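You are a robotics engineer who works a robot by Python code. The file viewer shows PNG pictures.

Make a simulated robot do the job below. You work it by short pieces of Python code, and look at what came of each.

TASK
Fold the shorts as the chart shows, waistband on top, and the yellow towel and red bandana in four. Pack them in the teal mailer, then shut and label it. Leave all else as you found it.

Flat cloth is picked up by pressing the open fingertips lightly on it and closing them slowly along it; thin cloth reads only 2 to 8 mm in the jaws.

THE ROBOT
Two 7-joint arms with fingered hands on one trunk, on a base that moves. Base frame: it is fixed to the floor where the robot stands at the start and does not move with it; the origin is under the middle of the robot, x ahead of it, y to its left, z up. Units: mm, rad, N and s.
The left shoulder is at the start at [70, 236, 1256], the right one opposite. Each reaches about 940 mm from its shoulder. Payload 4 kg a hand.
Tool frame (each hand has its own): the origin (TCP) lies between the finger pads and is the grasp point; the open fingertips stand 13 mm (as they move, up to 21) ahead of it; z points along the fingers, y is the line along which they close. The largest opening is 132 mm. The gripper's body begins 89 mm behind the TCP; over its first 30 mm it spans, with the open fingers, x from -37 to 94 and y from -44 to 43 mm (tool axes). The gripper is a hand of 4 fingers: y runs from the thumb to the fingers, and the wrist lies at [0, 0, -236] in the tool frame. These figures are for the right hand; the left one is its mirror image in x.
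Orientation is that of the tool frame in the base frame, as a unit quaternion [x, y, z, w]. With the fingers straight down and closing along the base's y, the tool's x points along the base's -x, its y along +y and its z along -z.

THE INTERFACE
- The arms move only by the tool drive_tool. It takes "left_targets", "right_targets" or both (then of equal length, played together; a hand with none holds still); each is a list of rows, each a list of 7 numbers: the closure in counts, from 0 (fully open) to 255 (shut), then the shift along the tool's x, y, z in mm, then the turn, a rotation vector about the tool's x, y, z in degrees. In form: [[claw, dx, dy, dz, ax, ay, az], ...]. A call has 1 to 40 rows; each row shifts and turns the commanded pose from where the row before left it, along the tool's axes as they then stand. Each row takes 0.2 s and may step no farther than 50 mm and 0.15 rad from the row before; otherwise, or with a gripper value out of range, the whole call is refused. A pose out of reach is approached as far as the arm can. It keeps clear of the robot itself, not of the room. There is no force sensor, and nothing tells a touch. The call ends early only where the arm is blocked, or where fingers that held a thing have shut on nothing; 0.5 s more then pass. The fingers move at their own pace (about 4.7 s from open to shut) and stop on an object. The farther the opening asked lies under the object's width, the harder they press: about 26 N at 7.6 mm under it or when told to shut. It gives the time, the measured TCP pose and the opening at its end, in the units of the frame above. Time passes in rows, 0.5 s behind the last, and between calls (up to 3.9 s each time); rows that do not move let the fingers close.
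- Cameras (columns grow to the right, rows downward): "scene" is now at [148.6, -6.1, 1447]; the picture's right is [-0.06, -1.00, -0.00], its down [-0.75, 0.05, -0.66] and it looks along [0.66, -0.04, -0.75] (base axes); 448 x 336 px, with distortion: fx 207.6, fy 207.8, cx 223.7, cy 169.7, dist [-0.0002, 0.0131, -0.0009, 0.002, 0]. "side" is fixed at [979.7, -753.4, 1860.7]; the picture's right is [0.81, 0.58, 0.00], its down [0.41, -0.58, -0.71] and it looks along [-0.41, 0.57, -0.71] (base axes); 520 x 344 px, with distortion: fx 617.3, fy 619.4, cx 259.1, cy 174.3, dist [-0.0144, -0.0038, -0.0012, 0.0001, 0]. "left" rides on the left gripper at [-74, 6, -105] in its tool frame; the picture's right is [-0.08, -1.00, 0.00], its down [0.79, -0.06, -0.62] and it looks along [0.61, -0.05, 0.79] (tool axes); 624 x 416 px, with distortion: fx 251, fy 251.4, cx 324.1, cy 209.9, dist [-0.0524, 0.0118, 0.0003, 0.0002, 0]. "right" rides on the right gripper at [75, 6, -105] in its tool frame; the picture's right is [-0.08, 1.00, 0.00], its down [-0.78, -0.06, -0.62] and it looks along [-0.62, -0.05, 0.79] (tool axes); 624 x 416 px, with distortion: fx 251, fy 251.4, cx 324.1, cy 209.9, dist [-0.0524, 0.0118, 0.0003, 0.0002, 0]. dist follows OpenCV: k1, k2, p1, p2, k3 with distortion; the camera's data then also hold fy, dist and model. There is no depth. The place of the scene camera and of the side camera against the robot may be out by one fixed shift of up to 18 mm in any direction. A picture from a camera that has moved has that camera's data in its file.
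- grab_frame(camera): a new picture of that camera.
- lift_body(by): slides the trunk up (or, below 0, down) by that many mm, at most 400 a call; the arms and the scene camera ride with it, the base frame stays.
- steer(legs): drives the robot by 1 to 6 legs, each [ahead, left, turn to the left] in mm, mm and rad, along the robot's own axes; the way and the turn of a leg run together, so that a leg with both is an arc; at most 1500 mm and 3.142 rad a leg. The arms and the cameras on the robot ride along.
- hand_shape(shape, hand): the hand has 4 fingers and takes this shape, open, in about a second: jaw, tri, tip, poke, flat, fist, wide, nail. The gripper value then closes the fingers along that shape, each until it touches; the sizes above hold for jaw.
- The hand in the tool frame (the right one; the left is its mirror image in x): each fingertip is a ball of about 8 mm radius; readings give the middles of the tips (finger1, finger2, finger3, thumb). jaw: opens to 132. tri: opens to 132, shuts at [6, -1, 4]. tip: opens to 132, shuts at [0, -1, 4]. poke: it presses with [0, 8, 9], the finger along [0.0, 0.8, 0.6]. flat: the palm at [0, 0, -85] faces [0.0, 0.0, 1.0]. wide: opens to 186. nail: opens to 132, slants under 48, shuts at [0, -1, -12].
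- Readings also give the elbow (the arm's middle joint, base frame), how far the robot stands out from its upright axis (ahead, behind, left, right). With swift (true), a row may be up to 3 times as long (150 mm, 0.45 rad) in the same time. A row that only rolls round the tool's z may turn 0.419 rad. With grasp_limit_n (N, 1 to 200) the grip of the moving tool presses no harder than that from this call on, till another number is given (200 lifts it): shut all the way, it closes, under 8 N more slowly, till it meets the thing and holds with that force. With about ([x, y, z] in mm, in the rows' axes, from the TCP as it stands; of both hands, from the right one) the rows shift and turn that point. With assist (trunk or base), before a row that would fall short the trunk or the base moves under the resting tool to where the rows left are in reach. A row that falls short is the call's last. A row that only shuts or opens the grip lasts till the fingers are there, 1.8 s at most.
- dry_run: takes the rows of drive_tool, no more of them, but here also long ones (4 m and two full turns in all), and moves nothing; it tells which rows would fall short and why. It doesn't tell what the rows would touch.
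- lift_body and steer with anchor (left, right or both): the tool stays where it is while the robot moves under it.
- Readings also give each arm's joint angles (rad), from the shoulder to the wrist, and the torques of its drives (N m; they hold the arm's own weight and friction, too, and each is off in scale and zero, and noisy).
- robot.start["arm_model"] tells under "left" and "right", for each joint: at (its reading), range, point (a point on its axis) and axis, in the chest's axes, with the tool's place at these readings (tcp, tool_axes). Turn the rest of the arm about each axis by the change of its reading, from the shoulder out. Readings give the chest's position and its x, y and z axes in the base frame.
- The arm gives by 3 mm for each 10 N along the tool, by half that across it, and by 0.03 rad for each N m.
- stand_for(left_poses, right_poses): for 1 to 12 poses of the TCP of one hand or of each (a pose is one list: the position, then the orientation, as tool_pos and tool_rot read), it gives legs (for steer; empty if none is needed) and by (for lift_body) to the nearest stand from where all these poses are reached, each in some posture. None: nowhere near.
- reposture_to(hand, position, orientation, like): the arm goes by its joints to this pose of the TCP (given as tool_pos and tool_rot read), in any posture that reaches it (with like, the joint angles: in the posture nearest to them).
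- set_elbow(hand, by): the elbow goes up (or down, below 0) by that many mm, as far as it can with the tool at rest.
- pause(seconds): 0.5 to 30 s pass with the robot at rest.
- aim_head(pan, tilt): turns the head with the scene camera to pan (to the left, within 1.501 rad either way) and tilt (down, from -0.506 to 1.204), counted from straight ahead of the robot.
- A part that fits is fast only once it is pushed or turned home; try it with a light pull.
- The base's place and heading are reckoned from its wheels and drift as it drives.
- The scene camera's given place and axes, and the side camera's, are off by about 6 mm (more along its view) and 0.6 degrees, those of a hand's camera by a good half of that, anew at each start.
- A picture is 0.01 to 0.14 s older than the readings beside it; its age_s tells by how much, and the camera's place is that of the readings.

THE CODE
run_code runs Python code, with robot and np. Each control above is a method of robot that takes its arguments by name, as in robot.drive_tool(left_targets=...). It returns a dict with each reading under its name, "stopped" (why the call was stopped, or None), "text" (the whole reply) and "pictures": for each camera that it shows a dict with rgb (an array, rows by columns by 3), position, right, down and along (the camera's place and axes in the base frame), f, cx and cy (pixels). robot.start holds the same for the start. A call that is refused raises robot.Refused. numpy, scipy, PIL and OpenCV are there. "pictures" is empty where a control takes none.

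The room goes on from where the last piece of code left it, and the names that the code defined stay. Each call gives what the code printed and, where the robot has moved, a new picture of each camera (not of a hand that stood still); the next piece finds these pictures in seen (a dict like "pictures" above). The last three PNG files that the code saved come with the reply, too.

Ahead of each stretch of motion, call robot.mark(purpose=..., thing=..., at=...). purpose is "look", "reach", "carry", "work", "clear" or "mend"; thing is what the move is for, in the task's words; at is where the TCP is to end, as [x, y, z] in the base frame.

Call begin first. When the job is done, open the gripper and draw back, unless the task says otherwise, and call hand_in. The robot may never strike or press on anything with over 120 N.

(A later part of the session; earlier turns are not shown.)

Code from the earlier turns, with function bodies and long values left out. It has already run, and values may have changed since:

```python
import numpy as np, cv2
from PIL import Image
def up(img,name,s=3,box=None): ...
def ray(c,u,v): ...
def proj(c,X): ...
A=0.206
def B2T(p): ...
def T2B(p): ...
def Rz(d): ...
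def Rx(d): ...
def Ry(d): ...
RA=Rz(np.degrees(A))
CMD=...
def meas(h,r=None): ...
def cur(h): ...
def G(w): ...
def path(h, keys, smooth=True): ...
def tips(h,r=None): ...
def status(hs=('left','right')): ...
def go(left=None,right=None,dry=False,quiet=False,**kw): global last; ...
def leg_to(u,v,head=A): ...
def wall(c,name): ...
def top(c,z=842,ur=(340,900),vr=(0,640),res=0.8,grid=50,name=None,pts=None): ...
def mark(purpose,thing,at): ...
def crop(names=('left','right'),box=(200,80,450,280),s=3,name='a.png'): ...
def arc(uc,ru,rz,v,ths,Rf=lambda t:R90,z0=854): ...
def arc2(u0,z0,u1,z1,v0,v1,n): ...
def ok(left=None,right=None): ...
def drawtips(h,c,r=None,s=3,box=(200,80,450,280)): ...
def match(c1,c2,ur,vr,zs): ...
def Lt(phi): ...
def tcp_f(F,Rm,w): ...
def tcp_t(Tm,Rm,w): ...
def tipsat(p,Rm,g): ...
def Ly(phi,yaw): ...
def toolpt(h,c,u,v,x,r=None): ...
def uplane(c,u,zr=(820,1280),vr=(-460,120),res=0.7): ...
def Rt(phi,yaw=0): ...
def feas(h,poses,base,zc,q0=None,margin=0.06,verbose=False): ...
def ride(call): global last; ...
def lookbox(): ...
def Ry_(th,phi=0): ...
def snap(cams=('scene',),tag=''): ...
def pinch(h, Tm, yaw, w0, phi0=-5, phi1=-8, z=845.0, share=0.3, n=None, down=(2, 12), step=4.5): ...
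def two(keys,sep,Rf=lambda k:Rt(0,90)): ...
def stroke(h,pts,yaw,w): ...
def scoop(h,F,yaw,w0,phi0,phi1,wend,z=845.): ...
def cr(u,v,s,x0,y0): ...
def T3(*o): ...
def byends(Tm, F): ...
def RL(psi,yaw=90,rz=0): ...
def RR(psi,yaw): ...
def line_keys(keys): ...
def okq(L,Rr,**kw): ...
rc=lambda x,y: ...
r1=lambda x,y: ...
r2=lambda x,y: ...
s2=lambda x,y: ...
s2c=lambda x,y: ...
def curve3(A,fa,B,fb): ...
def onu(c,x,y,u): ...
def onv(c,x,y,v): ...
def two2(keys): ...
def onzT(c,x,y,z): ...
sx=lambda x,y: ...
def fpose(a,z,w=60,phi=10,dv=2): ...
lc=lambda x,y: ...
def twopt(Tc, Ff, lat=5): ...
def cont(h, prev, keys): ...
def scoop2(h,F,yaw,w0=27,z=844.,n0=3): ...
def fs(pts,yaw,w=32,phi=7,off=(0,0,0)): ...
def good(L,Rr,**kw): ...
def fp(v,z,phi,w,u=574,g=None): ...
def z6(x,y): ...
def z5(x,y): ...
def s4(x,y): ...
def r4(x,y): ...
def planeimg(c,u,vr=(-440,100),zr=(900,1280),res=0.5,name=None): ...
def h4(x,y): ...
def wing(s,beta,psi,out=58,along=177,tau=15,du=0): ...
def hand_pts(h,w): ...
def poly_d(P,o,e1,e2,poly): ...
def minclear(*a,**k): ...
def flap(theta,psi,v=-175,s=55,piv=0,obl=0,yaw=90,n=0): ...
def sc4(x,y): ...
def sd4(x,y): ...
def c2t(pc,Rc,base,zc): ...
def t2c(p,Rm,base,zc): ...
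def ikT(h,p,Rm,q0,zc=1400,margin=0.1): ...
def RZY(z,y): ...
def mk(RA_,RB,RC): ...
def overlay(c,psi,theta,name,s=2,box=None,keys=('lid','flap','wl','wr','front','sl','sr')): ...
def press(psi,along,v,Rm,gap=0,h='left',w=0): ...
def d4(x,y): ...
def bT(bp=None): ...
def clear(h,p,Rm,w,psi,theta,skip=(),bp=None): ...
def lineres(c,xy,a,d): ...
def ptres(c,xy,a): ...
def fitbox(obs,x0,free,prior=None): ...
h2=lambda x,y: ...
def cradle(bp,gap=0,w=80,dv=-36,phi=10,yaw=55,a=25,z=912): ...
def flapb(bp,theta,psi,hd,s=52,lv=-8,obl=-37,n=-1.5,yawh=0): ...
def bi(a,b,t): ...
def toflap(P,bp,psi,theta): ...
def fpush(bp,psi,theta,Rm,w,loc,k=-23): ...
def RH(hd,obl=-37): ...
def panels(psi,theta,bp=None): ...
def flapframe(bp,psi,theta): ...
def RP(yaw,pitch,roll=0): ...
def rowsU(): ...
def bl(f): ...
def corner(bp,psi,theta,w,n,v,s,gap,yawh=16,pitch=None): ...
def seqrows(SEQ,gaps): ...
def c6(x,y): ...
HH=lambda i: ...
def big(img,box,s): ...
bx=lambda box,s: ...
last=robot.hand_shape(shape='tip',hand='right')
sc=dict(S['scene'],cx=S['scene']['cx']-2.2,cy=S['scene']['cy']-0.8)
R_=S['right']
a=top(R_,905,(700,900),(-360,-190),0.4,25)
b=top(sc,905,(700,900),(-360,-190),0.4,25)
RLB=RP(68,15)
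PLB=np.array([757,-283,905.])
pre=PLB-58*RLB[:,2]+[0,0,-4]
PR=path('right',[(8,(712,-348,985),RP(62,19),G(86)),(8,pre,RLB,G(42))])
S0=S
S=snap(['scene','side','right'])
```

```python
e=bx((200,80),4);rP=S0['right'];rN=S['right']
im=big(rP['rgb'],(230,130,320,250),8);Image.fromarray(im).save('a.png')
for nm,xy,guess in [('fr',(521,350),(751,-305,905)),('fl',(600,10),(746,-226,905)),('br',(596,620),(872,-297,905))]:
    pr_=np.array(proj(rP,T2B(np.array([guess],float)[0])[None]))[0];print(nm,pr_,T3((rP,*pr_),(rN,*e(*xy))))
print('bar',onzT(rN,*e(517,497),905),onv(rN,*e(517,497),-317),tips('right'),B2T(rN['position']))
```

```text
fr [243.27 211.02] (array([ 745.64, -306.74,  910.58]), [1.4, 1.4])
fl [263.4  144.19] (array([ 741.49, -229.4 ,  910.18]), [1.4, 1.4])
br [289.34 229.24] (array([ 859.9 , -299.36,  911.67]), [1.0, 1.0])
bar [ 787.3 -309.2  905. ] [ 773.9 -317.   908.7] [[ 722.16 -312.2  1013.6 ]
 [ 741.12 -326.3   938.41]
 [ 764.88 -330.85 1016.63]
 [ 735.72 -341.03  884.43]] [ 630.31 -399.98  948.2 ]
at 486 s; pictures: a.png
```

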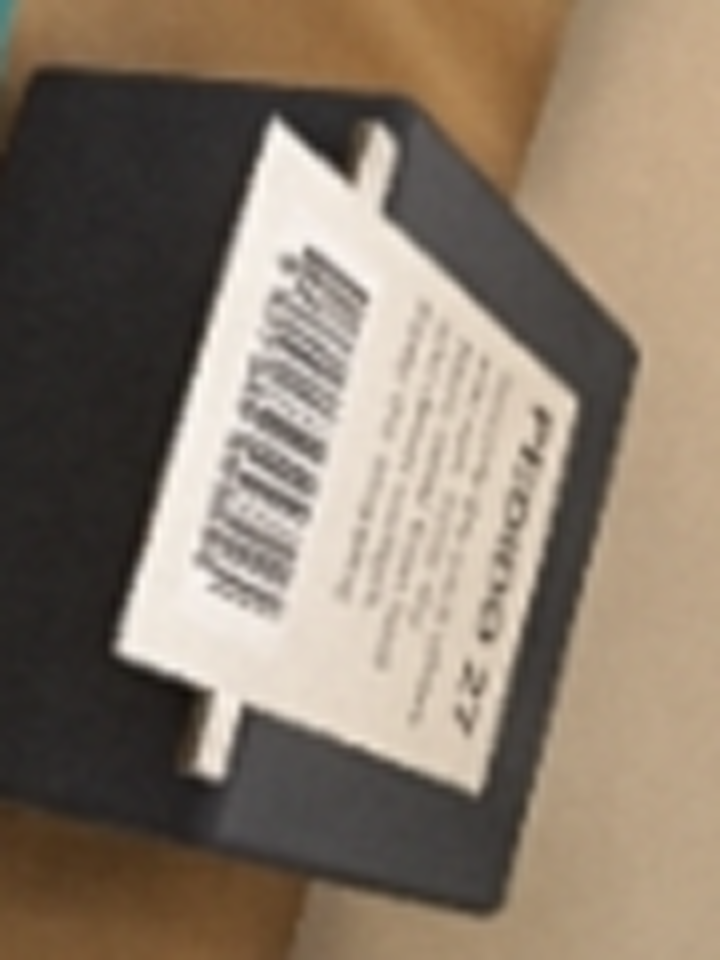

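```python
RLB=RP(63,15);C=np.array([757,-281,910.5])
PLB=C-RLB@np.array([0,-1.5,4])-np.array([1.6,-1.1,-1.1]);print(PLB)
PR=path('right',[(2,PLB-32*RLB[:,2]+[0,0,-7],RP(65,15),G(32)),(3,PLB,RLB,G(18))])
mark('reach','label',PLB)
if good(None,PR):
    go(right=PR+[(PLB,RLB,255)],grasp_limit_n=12)
    S=snap(['scene','side','right'])
    up(S['right']['rgb'],'a.png',4,(200,60,440,330))
    up(S['side']['rgb'],'b.png',5,(300,220,480,344));print(tips('right'))
```

```text
[ 753.82 -283.    914.08]
[(13.0, 1.5)] ['every row is in reach'] True
t 489.4 stopped None base [107.4, -160.1, 0.214] chest z 1399.8
right p [ 755.37 -283.09  913.2 ] err [ 1.54 -0.1  -0.88] rot err deg [0.27 0.05 0.09] w 0.0 g 255.0
   tips [[22.7, 96.9, -7.0], [-0.5, 7.2, 4.7], [-23.2, 96.7, -6.4], [0.4, -8.8, 3.5]] q [0.714, 0.297, -0.37, 0.442, -1.121, 0.377, -0.199] elbow [ 386.77 -501.62 1166.  ]
[[ 743.5  -256.94 1008.75]
 [ 758.71 -277.64  918.96]
 [ 784.67 -277.24 1008.26]
 [ 755.5  -281.88  903.8 ]]
at 489 s; pictures: scene, right, side, a.png, b.png
```

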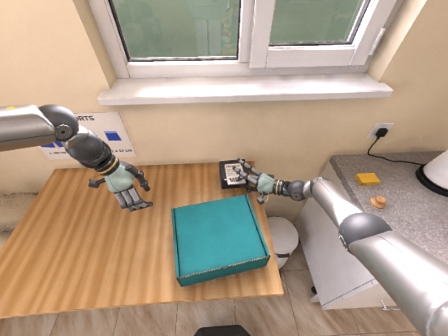

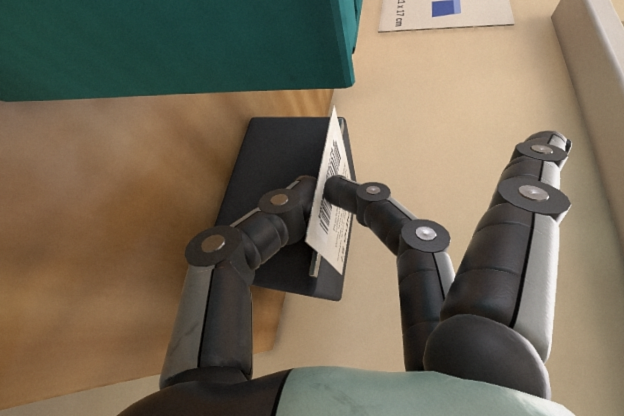

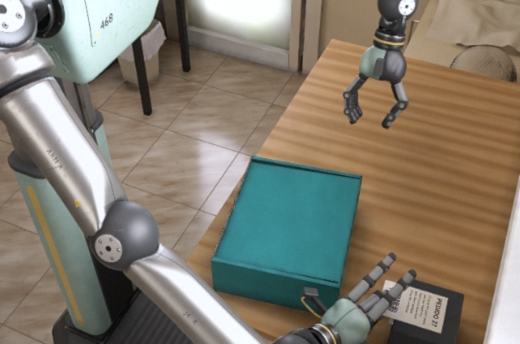

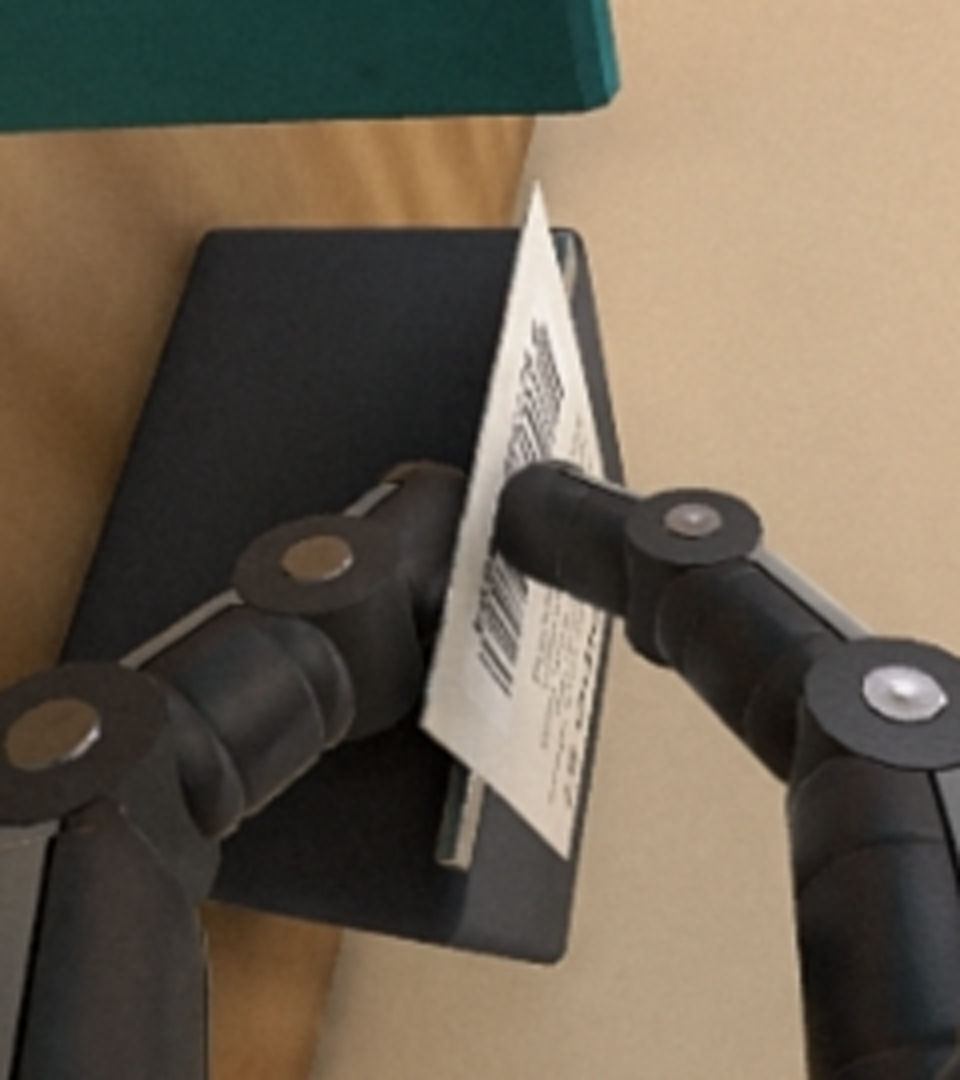

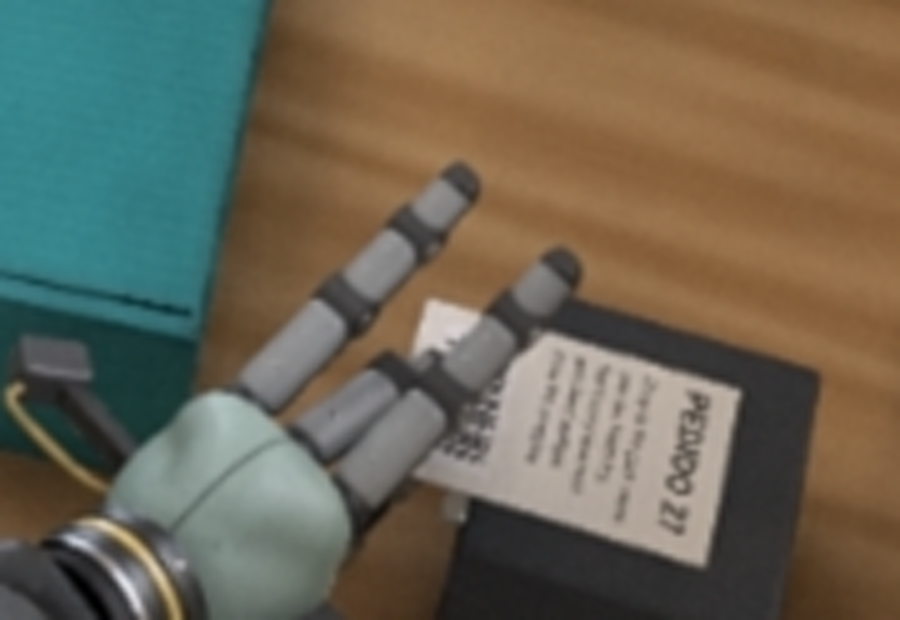

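```python
p0_,R0_,_=cur('right')
PR=path('right',[(2,p0_+[0,0,6],R0_,255),(3,p0_+[1,0,24],R0_,255)])
mark('carry','label',PR[-1][0])
if good(None,PR):
    go(right=PR)
    S=snap(['scene','side','right'])
    up(S['right']['rgb'],'a.png',4,(200,60,440,330))
    up(S['side']['rgb'],'b.png',5,(300,220,480,344));print(tips('right'),last['right_joint torques'])
```

```text
[(7.3, 0.0)] ['every row is in reach'] True
t 490.9 stopped None base [107.3, -160.2, 0.212] chest z 1399.8
right p [ 756.25 -283.28  937.7 ] err [ 1.42 -0.28 -0.38] rot err deg [0.12 0.11 0.1 ] w 0.0 g 255.0
   tips [[23.0, 85.7, 1.5], [0.3, 5.0, 4.2], [-22.9, 79.9, 3.0], [0.3, -7.2, 3.0]] q [0.62, 0.314, -0.236, 0.668, -1.141, 0.23, -0.113] elbow [ 363.04 -511.06 1147.1 ]
[[ 746.58 -251.97 1020.18]
 [ 758.41 -278.38  941.45]
 [ 787.48 -272.78 1014.06]
 [ 756.43 -282.2   929.97]] [18.79, 2.58, 4.47, 6.96, -0.27, 0.74, 0.05]
at 491 s; pictures: scene, right, side, a.png, b.png
```

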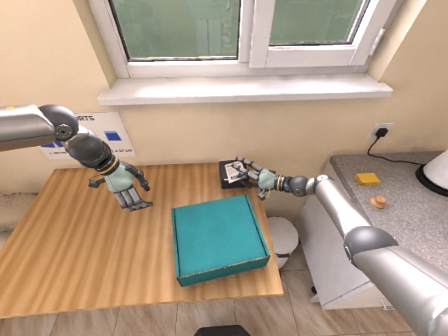

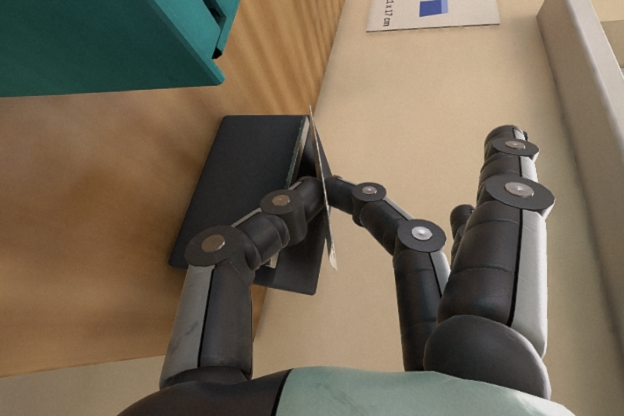

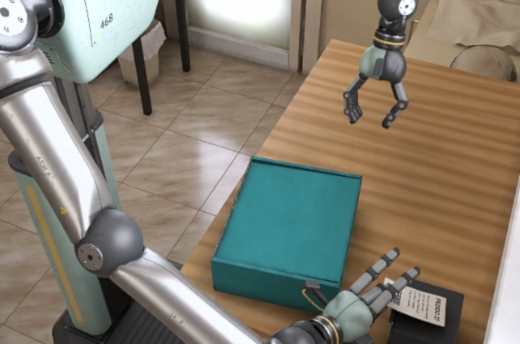

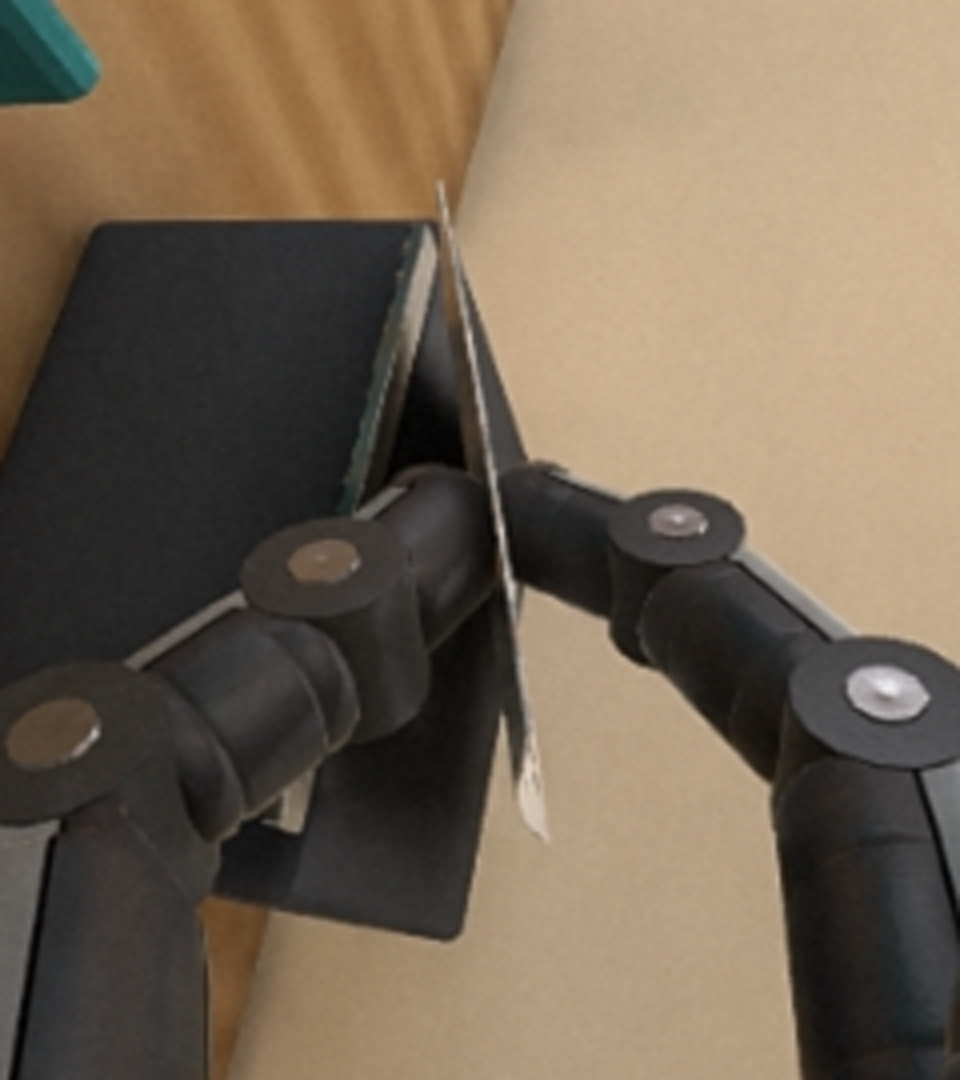

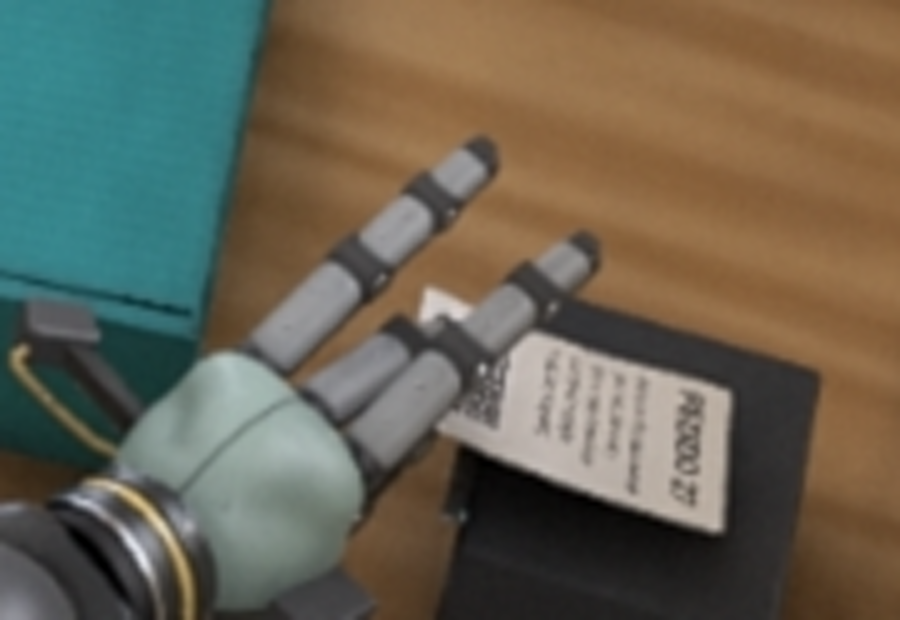

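```python
sc=dict(S['scene'],cx=S['scene']['cx']-2.2,cy=S['scene']['cy']-0.8);s0=dict(S0['scene'],cx=S0['scene']['cx']-2.2,cy=S0['scene']['cy']-0.8)
f=bx((130,110),4)
cs=np.array([onzT(s0,*f(*xy),936) for xy in[(167,394),(469,338),(560,583),(189,671)]]);print(cs,cs.mean(0),np.degrees(np.arctan2(*(cs[0]-cs[3]+cs[1]-cs[2])[[1,0]])))
print(onzT(S0['right'],223,181,936),onzT(S0['left'],340,160,936),onzT(S0['left'],117,166,936))
LC=np.array([cs.mean(0)[0]-1,cs.mean(0)[1]+2]);ZL=935.
PIN=np.r_[LC-(Rz(6)@np.array([44,16,0]))[:2],ZL+23];print(PIN)
RPL=RP(69,32)
def tcpP(c,Rm): return np.array(c,float)-Rm@np.array([0,-1,3.6])
fw=np.array([np.cos(np.radians(69)),np.sin(np.radians(69)),0])
p0_,R0_,_=cur('right')
above=tcpP(PIN+12*fw+[0,0,48],RP(69,28))
PR=path('right',[(3,(735,-278,995),RP(63,17),255),(4,(610,-235,1022),RP(66,21),255),(5,above,RP(69,28),255)])
print([minclear('right',p,Rm,0,90,90)[1][0] for p,Rm,g in PR])
mark('carry','label',tcpP(PIN,RPL))
if good(None,PR):
    go(right=PR)
    S=snap(['scene','side','right','left'])
    up(S['scene']['rgb'],'a.png',5,(150,150,330,300))
    up(S['side']['rgb'],'b.png',4,(170,120,410,344));print(tips('right'))
```

```text
[[ 622.7  -22.   936. ]
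 [ 668.7 -303.1  936. ]
 [ 438.7 -341.8  936. ]
 [ 391.7  -61.7  936. ]] [ 530.45 -182.15  936.  ] 9.651669123638715
[ 674.1 -298.9  936. ] [624.  -32.6 936. ] [380.2 -63.3 936. ]
[ 487.36 -200.66  958.  ]
[46.9, 51.8, 49.5, 42.5, 42.5, 49.0, 52.1, 53.0, 53.4, 52.4, 49.6, 44.2]
[(40.7, 1.5)] ['every row is in reach'] True
t 494.3 stopped None base [107.4, -160.1, 0.214] chest z 1400.1
right p [ 491.48 -191.68 1007.7 ] err [ 0.79  0.3  -0.87] rot err deg [ 0.02 -0.23 -0.03] w 0.0 g 255.0
   tips [[22.8, 79.0, 3.4], [0.3, 5.0, 4.2], [-22.0, 78.2, 4.0], [0.3, -7.2, 3.0]] q [-0.141, 0.326, -0.082, 2.096, -1.208, -0.351, 0.478] elbow [ 129.02 -521.21 1068.9 ]
[[ 484.32 -146.11 1075.85]
 [ 493.37 -185.92 1010.15]
 [ 526.19 -162.04 1075.02]
 [ 490.97 -192.26  999.93]]
at 494 s; pictures: scene, right, side, a.png, b.png
```

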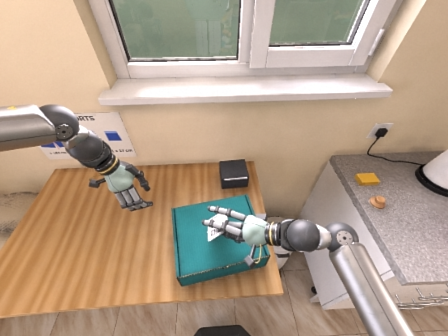

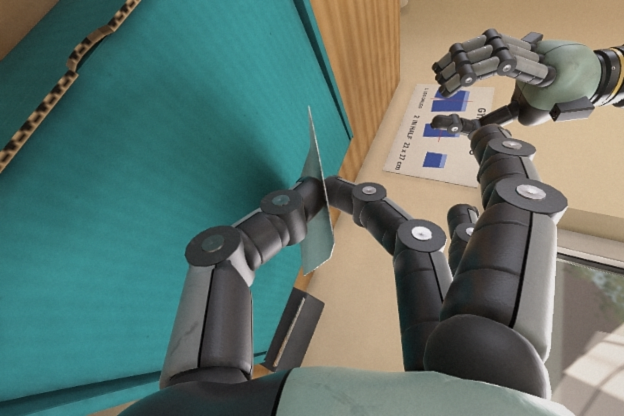

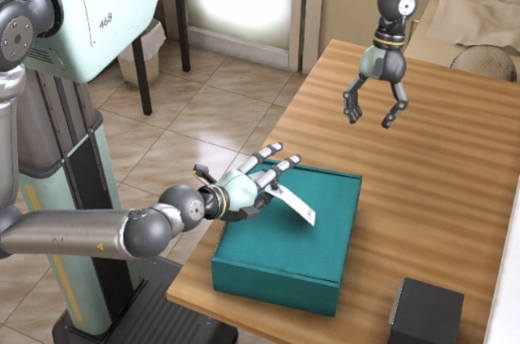

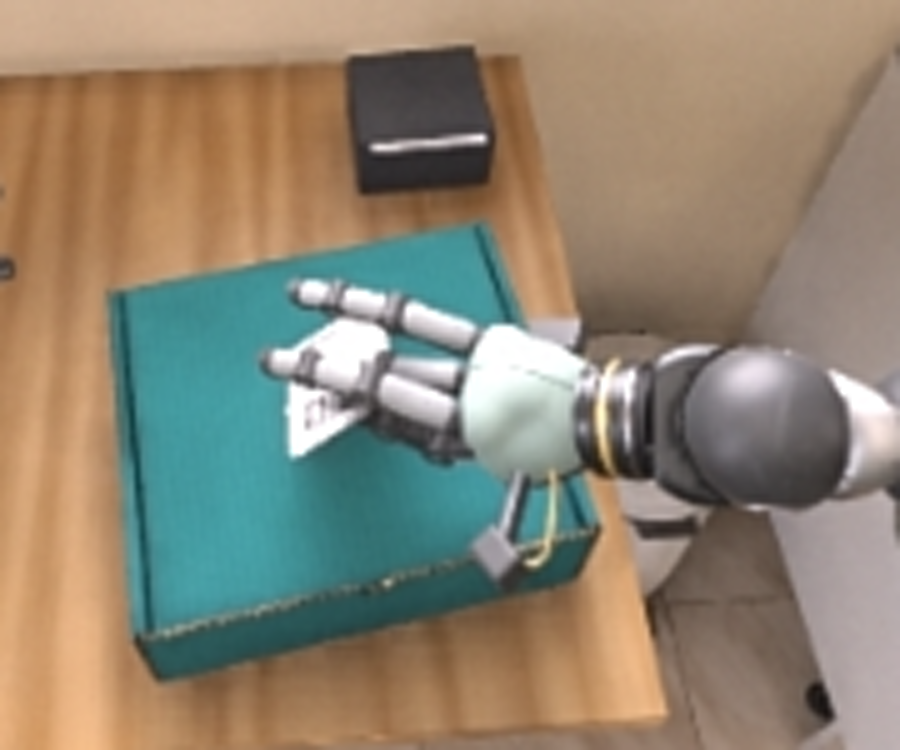

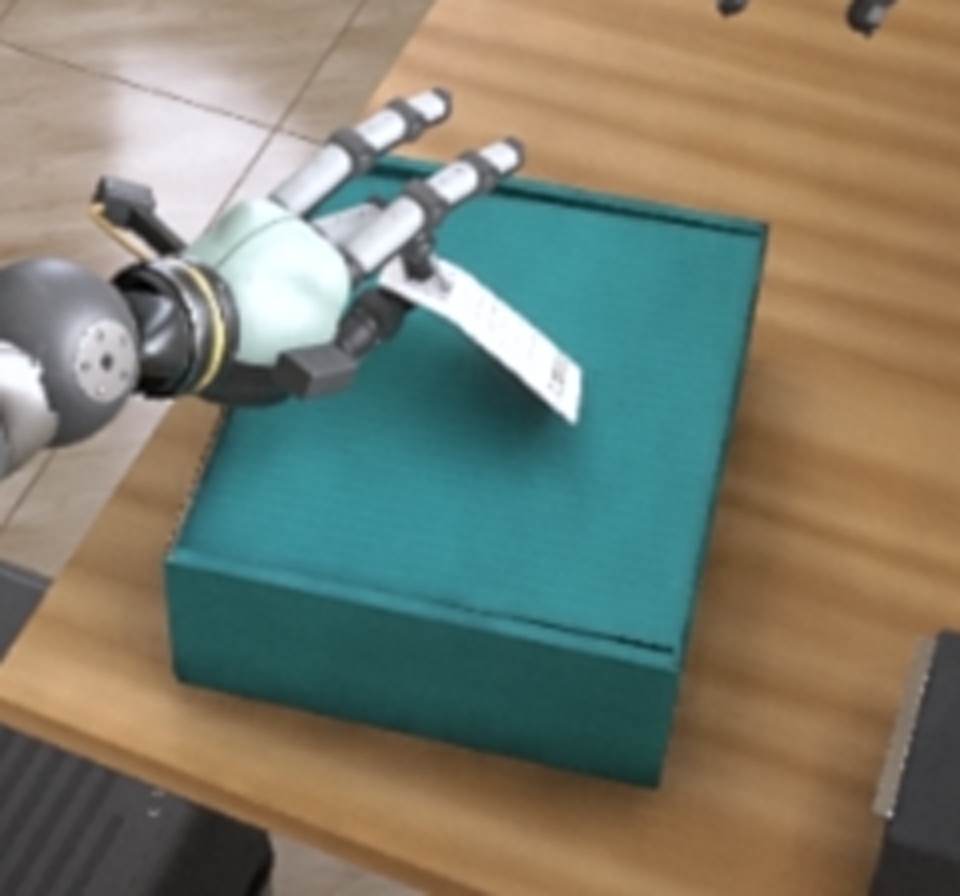

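```python
sc=dict(S['scene'],cx=S['scene']['cx']-2.2,cy=S['scene']['cy']-0.8);R_=S['right'];sd=S['side'];L=S['left']
up(R_['rgb'],'a.png',5,(260,90,380,290));up(L['rgb'],'b.png',3,(100,100,420,400))
g5=bx((150,150),5);g4=bx((170,120),4)
print('fl',T3((R_,308,106),(sc,*g5(290,461))))
print('br',T3((R_,305,275),(sd,*g4(577,423))),T3((R_,305,275),(sc,*g5(385,322))))
print('fr',T3((R_,333,255),(sd,*g4(380,280))))
```

```text
fl (array([ 467.83, -152.82,  987.79]), [1.9, 1.9])
br (array([ 595.49, -210.86,  971.57]), [1.1, 1.1]) (array([ 559.82, -217.29,  986.39]), [0.7, 0.7])
fr (array([ 494.96, -213.86, 1025.81]), [3.2, 3.2])
at 494 s; pictures: a.png, b.png
```

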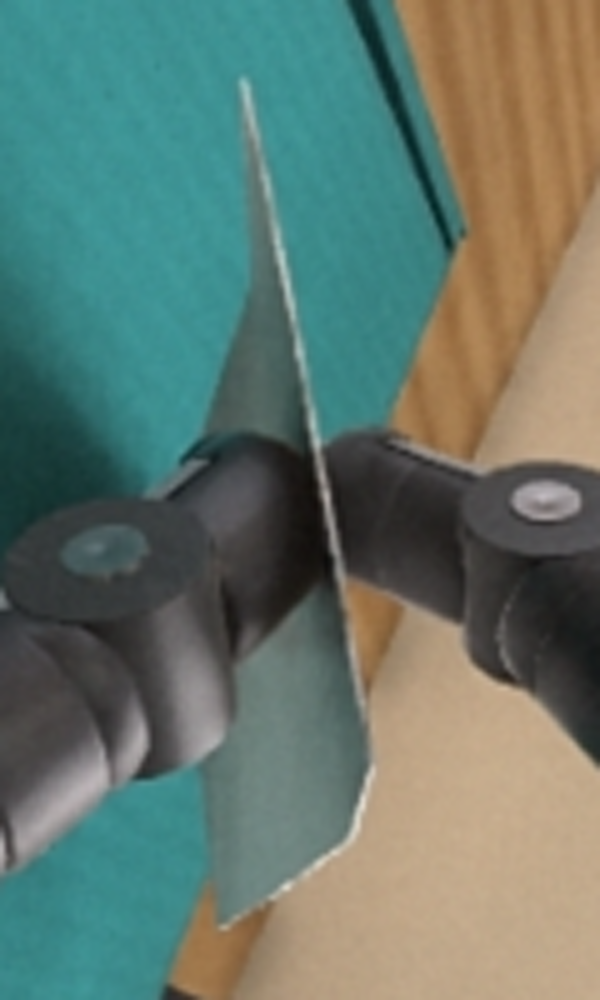

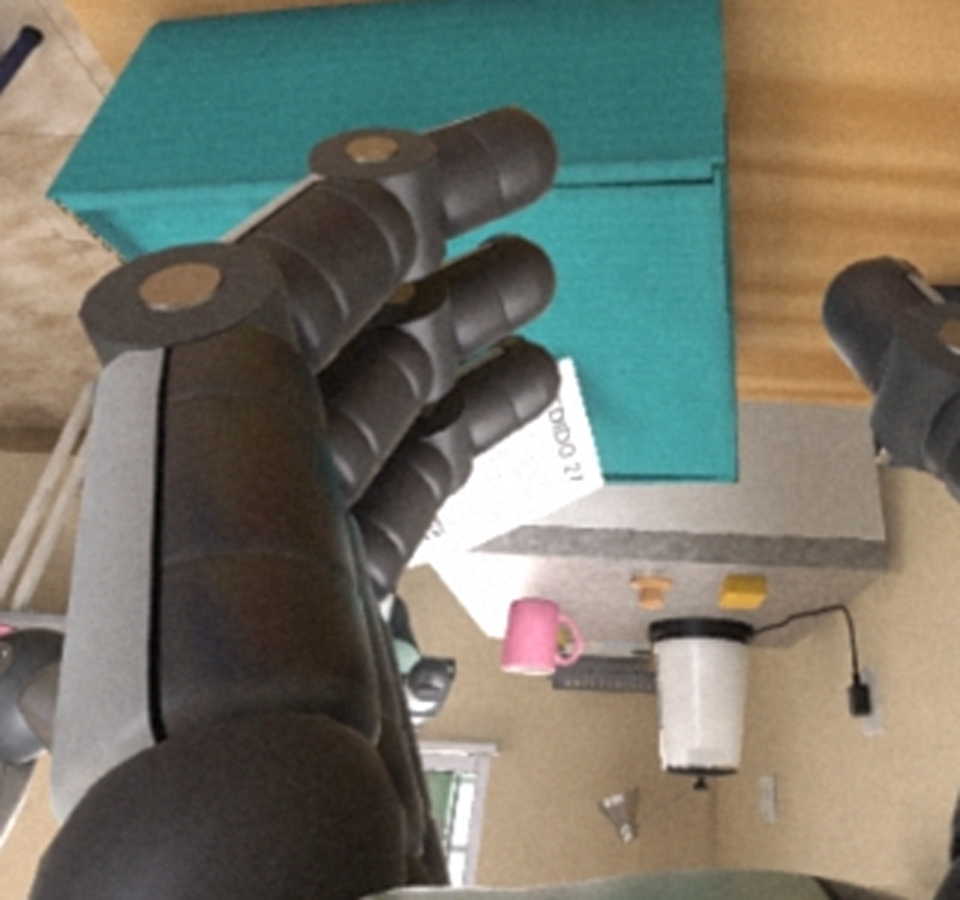

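```python
l3=bx((100,100),3);r5=bx((260,90),5)
br=T3((R_,*r5(220,930)),(L,*l3(605,484)));bl_=T3((L,*l3(571,357)),(sd,*g4(581,371)));br2=T3((L,*l3(605,484)),(sd,*g4(577,423)))
print(br,br2,bl_)
pm,Rm_=meas('right');pin=pm+Rm_@np.array([0,-1,3.6])
fl=T3((R_,*r5(243,78)),(sc,*g5(290,461)))[0]
o_,d_=ray(R_,*r5(374,768));o_=B2T(o_);d_=RA.T@d_;ts=np.linspace(60,200,281);Pn=o_+ts[:,None]*d_/np.linalg.norm(d_);i=np.argmin(abs(np.linalg.norm(Pn-fl,axis=1)-79)+ (ts>140)*100);fr=Pn[i]
print('pin',pin,'fl',fl,'fr',fr,np.linalg.norm(fr-fl))
cross=(bl_[0]-br2[0]);print(np.linalg.norm(cross),cross/np.linalg.norm(cross),(fl-fr)/np.linalg.norm(fl-fr))
print('in tool',Rm_.T@cross/np.linalg.norm(cross),Rm_.T@(fl-fr)/np.linalg.norm(fl-fr),[ (Rm_.T@(x-pin)).round(1) for x in (fl,fr,br2[0],bl_[0])])
```

```text
(array([ 583.85, -215.02,  976.04]), [0.9, 0.9]) (array([ 590.36, -212.63,  976.5 ]), [6.1, 6.1]) (array([ 572.38, -149.72,  939.34]), [5.5, 5.5])
pin [ 492.47 -189.15 1005.13] fl [ 467.55 -152.77  988.06] fr [ 471.4  -218.98 1030.86] 78.93481726561636
75.24605752708094 [-0.24  0.84 -0.49] [-0.05  0.84 -0.54]
in tool [ 0.52 -0.11  0.84] [ 0.35 -0.12  0.93] [array([36.4, -3.3, 30. ]), array([  8.9,   6.2, -43.3]), array([-99.7, -19.4,  25.2]), array([-60.2, -27.7,  88.8])]
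at 494 s; pictures: none, as the robot has not moved
```

```python
c_t=np.array([0.47,-0.11,0.876]);c_t/=np.linalg.norm(c_t);l_t=np.array([-0.88,-0.02,0.47]);l_t-=c_t*(l_t@c_t);l_t/=np.linalg.norm(l_t)
Ft=np.stack([l_t,c_t,np.cross(l_t,c_t)],1);print(Ft.round(2))
YL=9.6;lw=Rz(YL)@np.array([1.,0,0]);cw=Rz(YL)@np.array([0,1.,0])
def RLab(al): return Rz(YL)@Ry(al)@Ft.T
def lab(l,c,h,al): Rm=RLab(al);return tcpP(np.r_[LC,ZL]+l*lw+c*cw+[0,0,h],Rm),Rm
BP=dict(u=645.,v=-161.5,yaw=9.6)
PR=path('right',[(5,*lab(-27,-13,64,20),255),(2,*lab(-27,-13,54,22),255),(2,*lab(-32,-13,45,29),255),(3,*lab(-39,-13,35,39),255)])
print([minclear('right',p,Rm,0,90,90)[1] for p,Rm,g in PR])
mark('carry','label',PR[-1][0])
if good(None,PR):
    go(right=PR)
    S=snap(['scene','side','right','left'])
    up(S['scene']['rgb'],'a.png',5,(150,150,330,300))
    up(S['side']['rgb'],'b.png',4,(170,120,410,344));print(tips('right'))
```

```text
[[-0.88  0.47  0.03]
 [-0.02 -0.11  0.99]
 [ 0.47  0.88  0.11]]
[(40.0, 't'), (35.2, 't'), (30.2, 't'), (25.0, 't'), (19.6, 'palm'), (15.8, 'palm'), (10.9, 't'), (8.1, 't'), (5.8, 't'), (4.1, 't'), (2.8, 't'), (2.1, 't')]
[(5.5, 6.2)] ['every row is in reach'] True
t 497.1 stopped None base [107.4, -160.1, 0.214] chest z 1401.0
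right p [ 493.95 -203.34  970.6 ] err [ 1.18 -0.49 -0.95] rot err deg [ 0.04 -0.   -0.22] w 0.0 g 255.0
   tips [[22.4, 78.0, 4.0], [0.3, 5.0, 4.2], [-22.0, 78.2, 4.0], [-0.3, -7.0, 2.2]] q [-0.164, 0.279, -0.009, 1.765, -1.222, 0.037, 0.75] elbow [ 121.56 -507.5  1067.  ]
[[ 527.02 -192.39 1044.01]
 [ 498.02 -199.35  973.8 ]
 [ 559.63 -208.16 1018.33]
 [ 490.46 -201.32  964.46]]
at 497 s; pictures: scene, right, side, a.png, b.png
```

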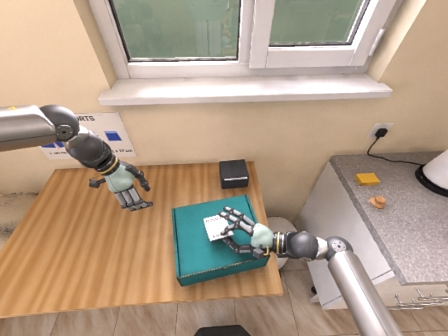

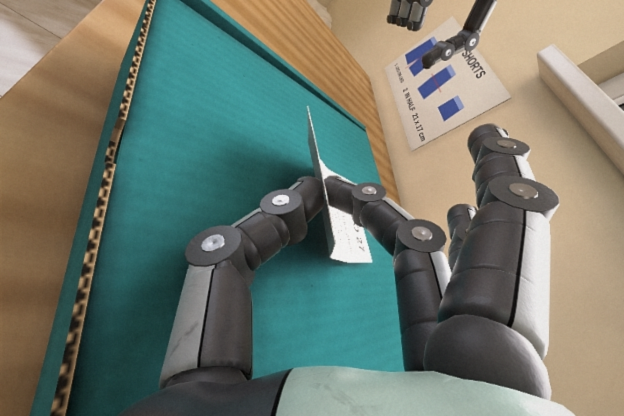

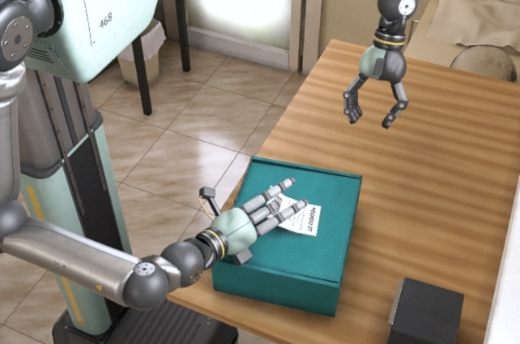

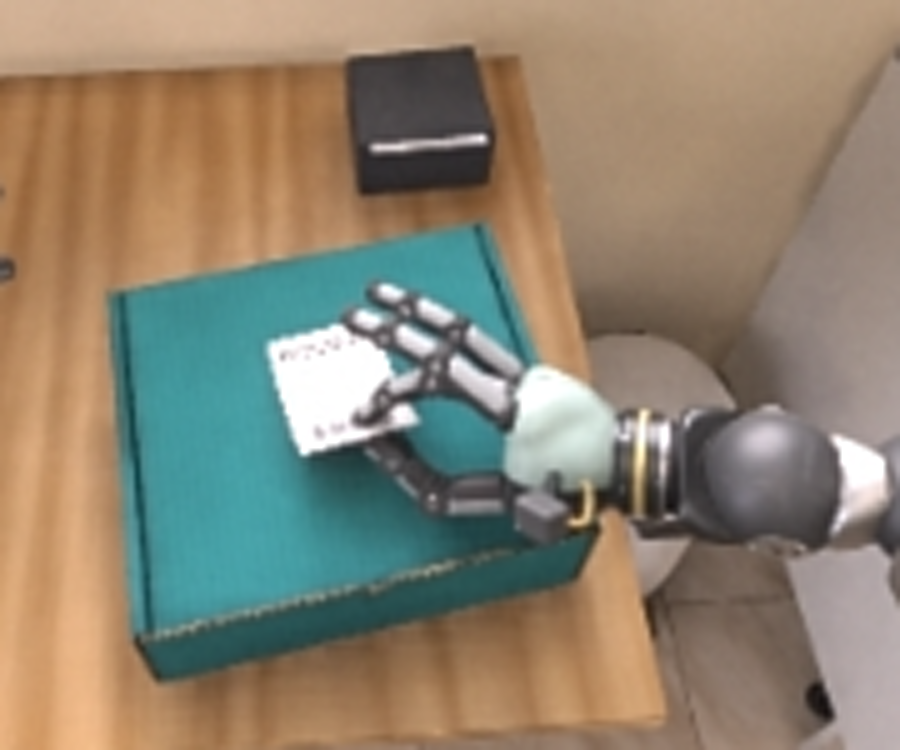

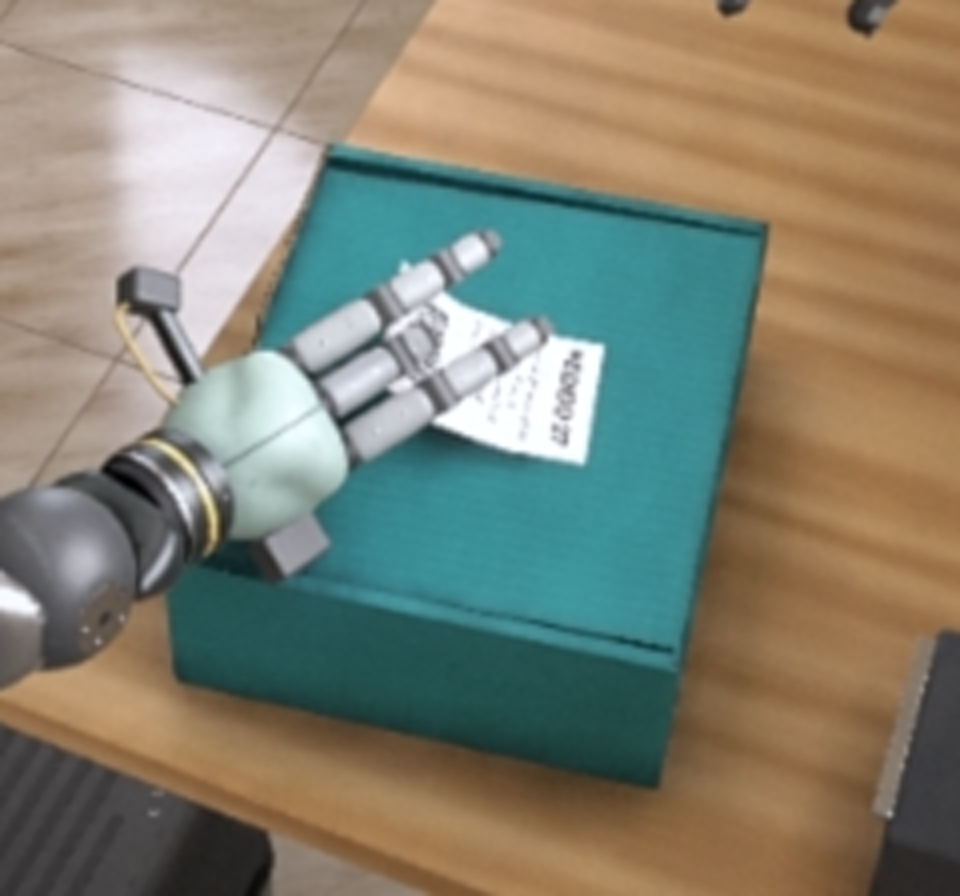

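```python
p0_,R0_,_=cur('right');y=R0_[:,1]
k1=p0_+11*y+[0,0,-1];k2=k1-32*lw-8*cw+[0,0,2]
PR=path('right',[(4,k1,R0_,G(22)),(3,k2,R0_,G(24)),(3,k2+[-15,-50,30],RP(62,20,0)@Rz(18),G(30)),(6,(450,-380,1050),RP(52,20),G(50))])
print([minclear('right',p,Rm,132*(1-g/255),90,90)[1][0] for p,Rm,g in PR])
RLP=Rt(0,90+YL);pl=np.r_[LC,ZL+13+40]
pL0,RL0,gL0=cur('left')
PL=path('left',[(7,pL0,RL0,gL0),(5,(570,-70,1030),Rx(-10)@Rt(0,95),G(20)),(4,pl,RLP,G(4))])
mark('clear','label',PR[-1][0])
if good(PL,PR):
    go(left=PL,right=PR)
    S=snap(['scene','side','right','left'])
    up(S['scene']['rgb'],'a.png',5,(150,150,330,300))
    up(S['side']['rgb'],'b.png',4,(170,120,410,344));print(tips('left'))
```

```text
[3.2, 4.0, 4.4, 4.3, 4.8, 5.2, 5.9, 11.6, 24.1, 34.5, 40.6, 46.3, 52.1, 58.9, 69.7, 82.6]
[(33.9, 2.8), (23.0, 6.8)] ['every row is in reach'] True
t 501.4 stopped None base [107.4, -160.2, 0.212] chest z 1400.9
left p [ 530.35 -180.7   987.6 ] err [ 0.9  -0.55 -0.4 ] rot err deg [ 0.    0.16 -0.05] w 2.9 g 247.0
   tips [[-23.8, 10.3, 4.2], [-0.3, 9.6, 5.2], [23.6, 9.7, 5.3], [0.2, -10.0, 3.9]] q [1.648, 0.129, -1.986, 1.705, -1.155, 0.023, 0.155] elbow [ 489.23   77.67 1415.1 ]
right p [ 450.22 -380.84 1049.  ] err [ 0.22 -0.84 -1.  ] rot err deg [-0.13  0.04  0.23] w 51.7 g 158.0
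   tips [[22.5, 102.5, -11.6], [0.2, 33.0, 5.4], [-24.0, 100.8, -10.0], [-0.6, -36.0, 3.0]] q [-0.66, 0.492, 0.464, 2.264, -1.018, 0.119, 0.496] elbow [ -15.72 -589.04 1147.  ]
[[ 516.24 -158.94  983.44]
 [ 520.82 -182.    982.43]
 [ 524.68 -205.58  982.31]
 [ 540.24 -179.24  983.67]]
at 502 s; pictures: scene, right, left, side, a.png, b.png
```

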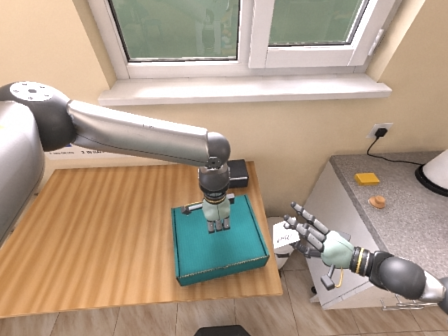

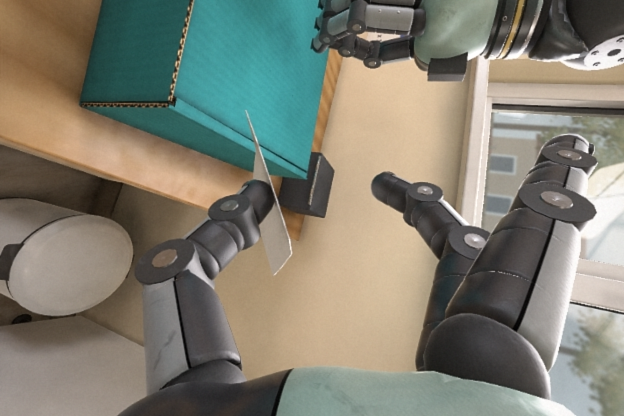

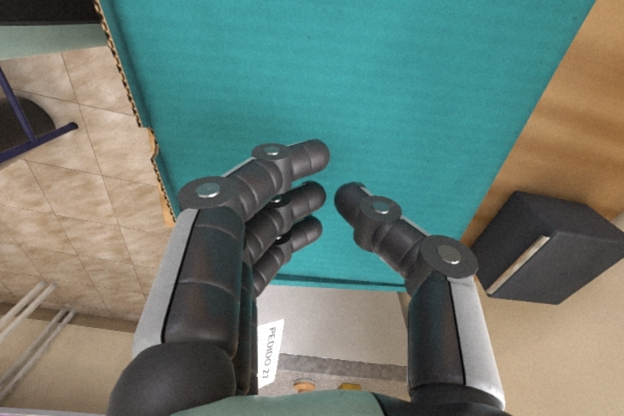

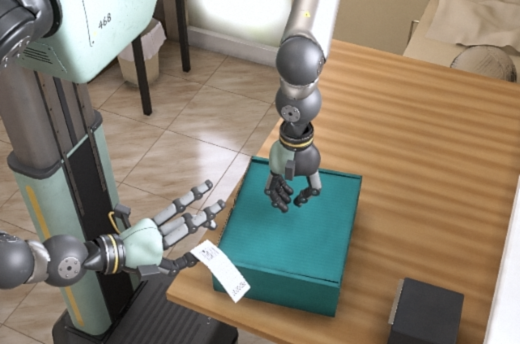

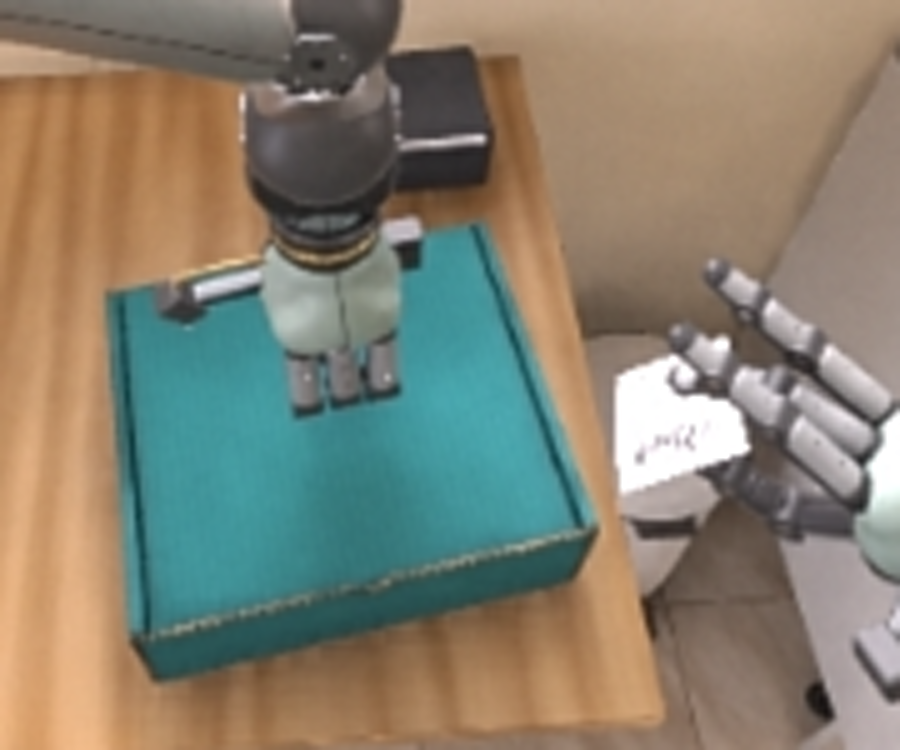

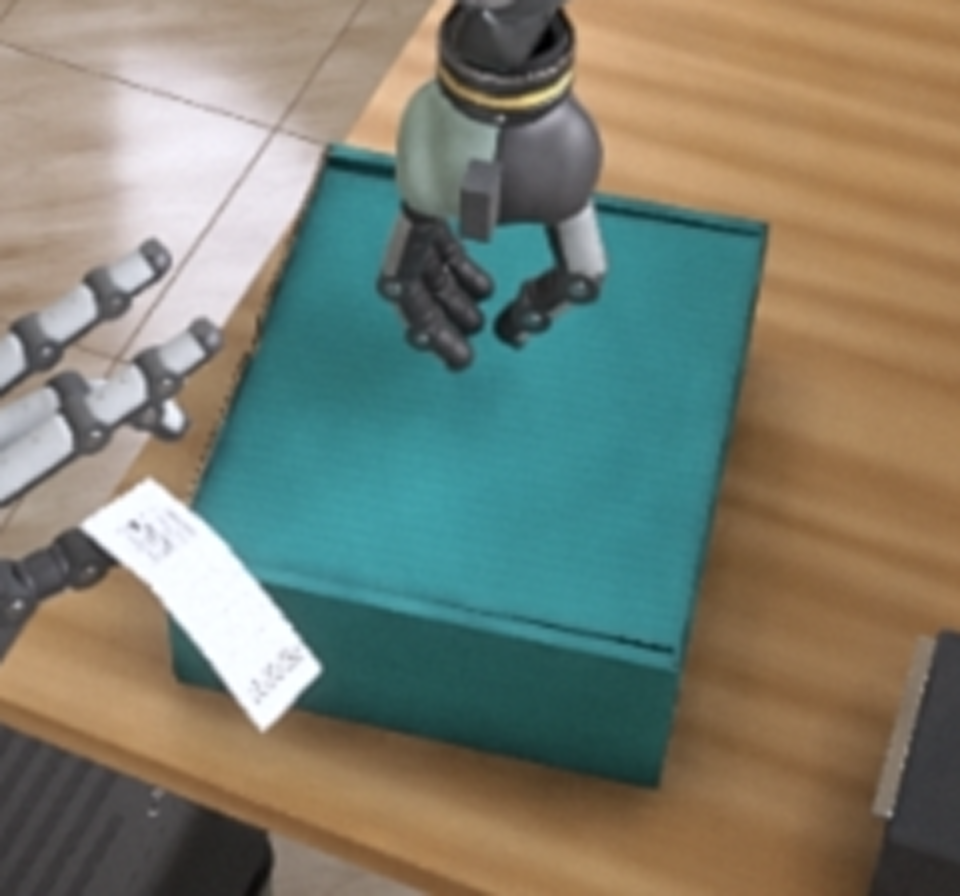

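```python
p0_,R0_,g0_=cur('right');pL0,RL0,gL0=cur('left')
RLS=Rt(36,YL)
def lpress(l,c,h): return tcp_f(np.r_[LC,ZL+8+h]+l*lw+c*cw,RLS,2),RLS
ready=lpress(34,75,70)[0]
PL=path('left',[(2,pL0+[4,14,12],RL0,gL0),(12,ready,RLS,gL0)])
PR=path('right',[(9,p0_+[10,60,0],RP(57,18),255),(7,*lab(-27,-13,74,18),255)])
print([minclear('right',p,Rm,132*(1-g/255),90,90)[1][0] for p,Rm,g in PR])
# the whole laying and pressing, tested beforehand
PR2=cont('right',PR,[(2,*lab(-27,-13,54,22),255),(2,*lab(-32,-13,45,29),255),(3,*lab(-39,-13,35,39),255)])
PL2=cont('left',PL+[PL[-1]]*5,[(4,*lpress(31,26,18),gL0),(3,*lpress(30,22,-3),gL0)])
print(minclear('left',*PL2[-1][:2],2,90,90,skip=[('lid',['ftip'])]));good(PL2,PR2)
mark('mend','label',PR[-1][0])
if good(PL,PR):
    go(left=PL,right=PR)
    S=snap(['scene','side','right','left'])
    up(S['right']['rgb'],'a.png',5,(260,90,380,290))
    up(S['side']['rgb'],'b.png',4,(170,120,410,344))
```

```text
[83.5, 83.6, 82.9, 82.0, 81.2, 81.1, 81.4, 80.6, 79.9, 76.2, 70.4, 64.0, 56.2, 47.5, 38.2, 28.1]
('lid', (-4.9, 'f'))
[(23.6, 8.0), (24.3, 3.7)] ['every row is in reach'] True
[(10.2, 8.0), (24.3, 3.7)] ['every row is in reach'] True
t 505.9 stopped None base [107.4, -160.1, 0.214] chest z 1401.3
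left p [ 552.11 -103.93 1022.  ] err [ 0.86  1.28 -0.63] rot err deg [-0.17 -0.23  0.24] w 4.0 g 247.0
   tips [[-23.8, 10.3, 4.2], [-0.3, 9.6, 5.2], [23.6, 9.7, 5.3], [0.1, -11.6, 3.8]] q [1.693, 0.812, -2.169, 2.014, -0.461, 0.04, -1.866] elbow [ 397.84  294.96 1415.  ]
right p [ 505.46 -201.04 1009.1 ] err [ 1.35 -0.11 -1.01] rot err deg [0.11 0.12 0.02] w 6.1 g 255.0
   tips [[23.2, 77.7, 3.8], [0.2, 3.0, 1.5], [-22.8, 80.7, 3.2], [0.3, -9.8, 1.6]] q [-0.171, 0.342, -0.08, 1.777, -1.072, 0.244, 0.459] elbow [ 119.81 -526.64 1073.  ]
at 506 s; pictures: scene, right, left, side, a.png, b.png
```

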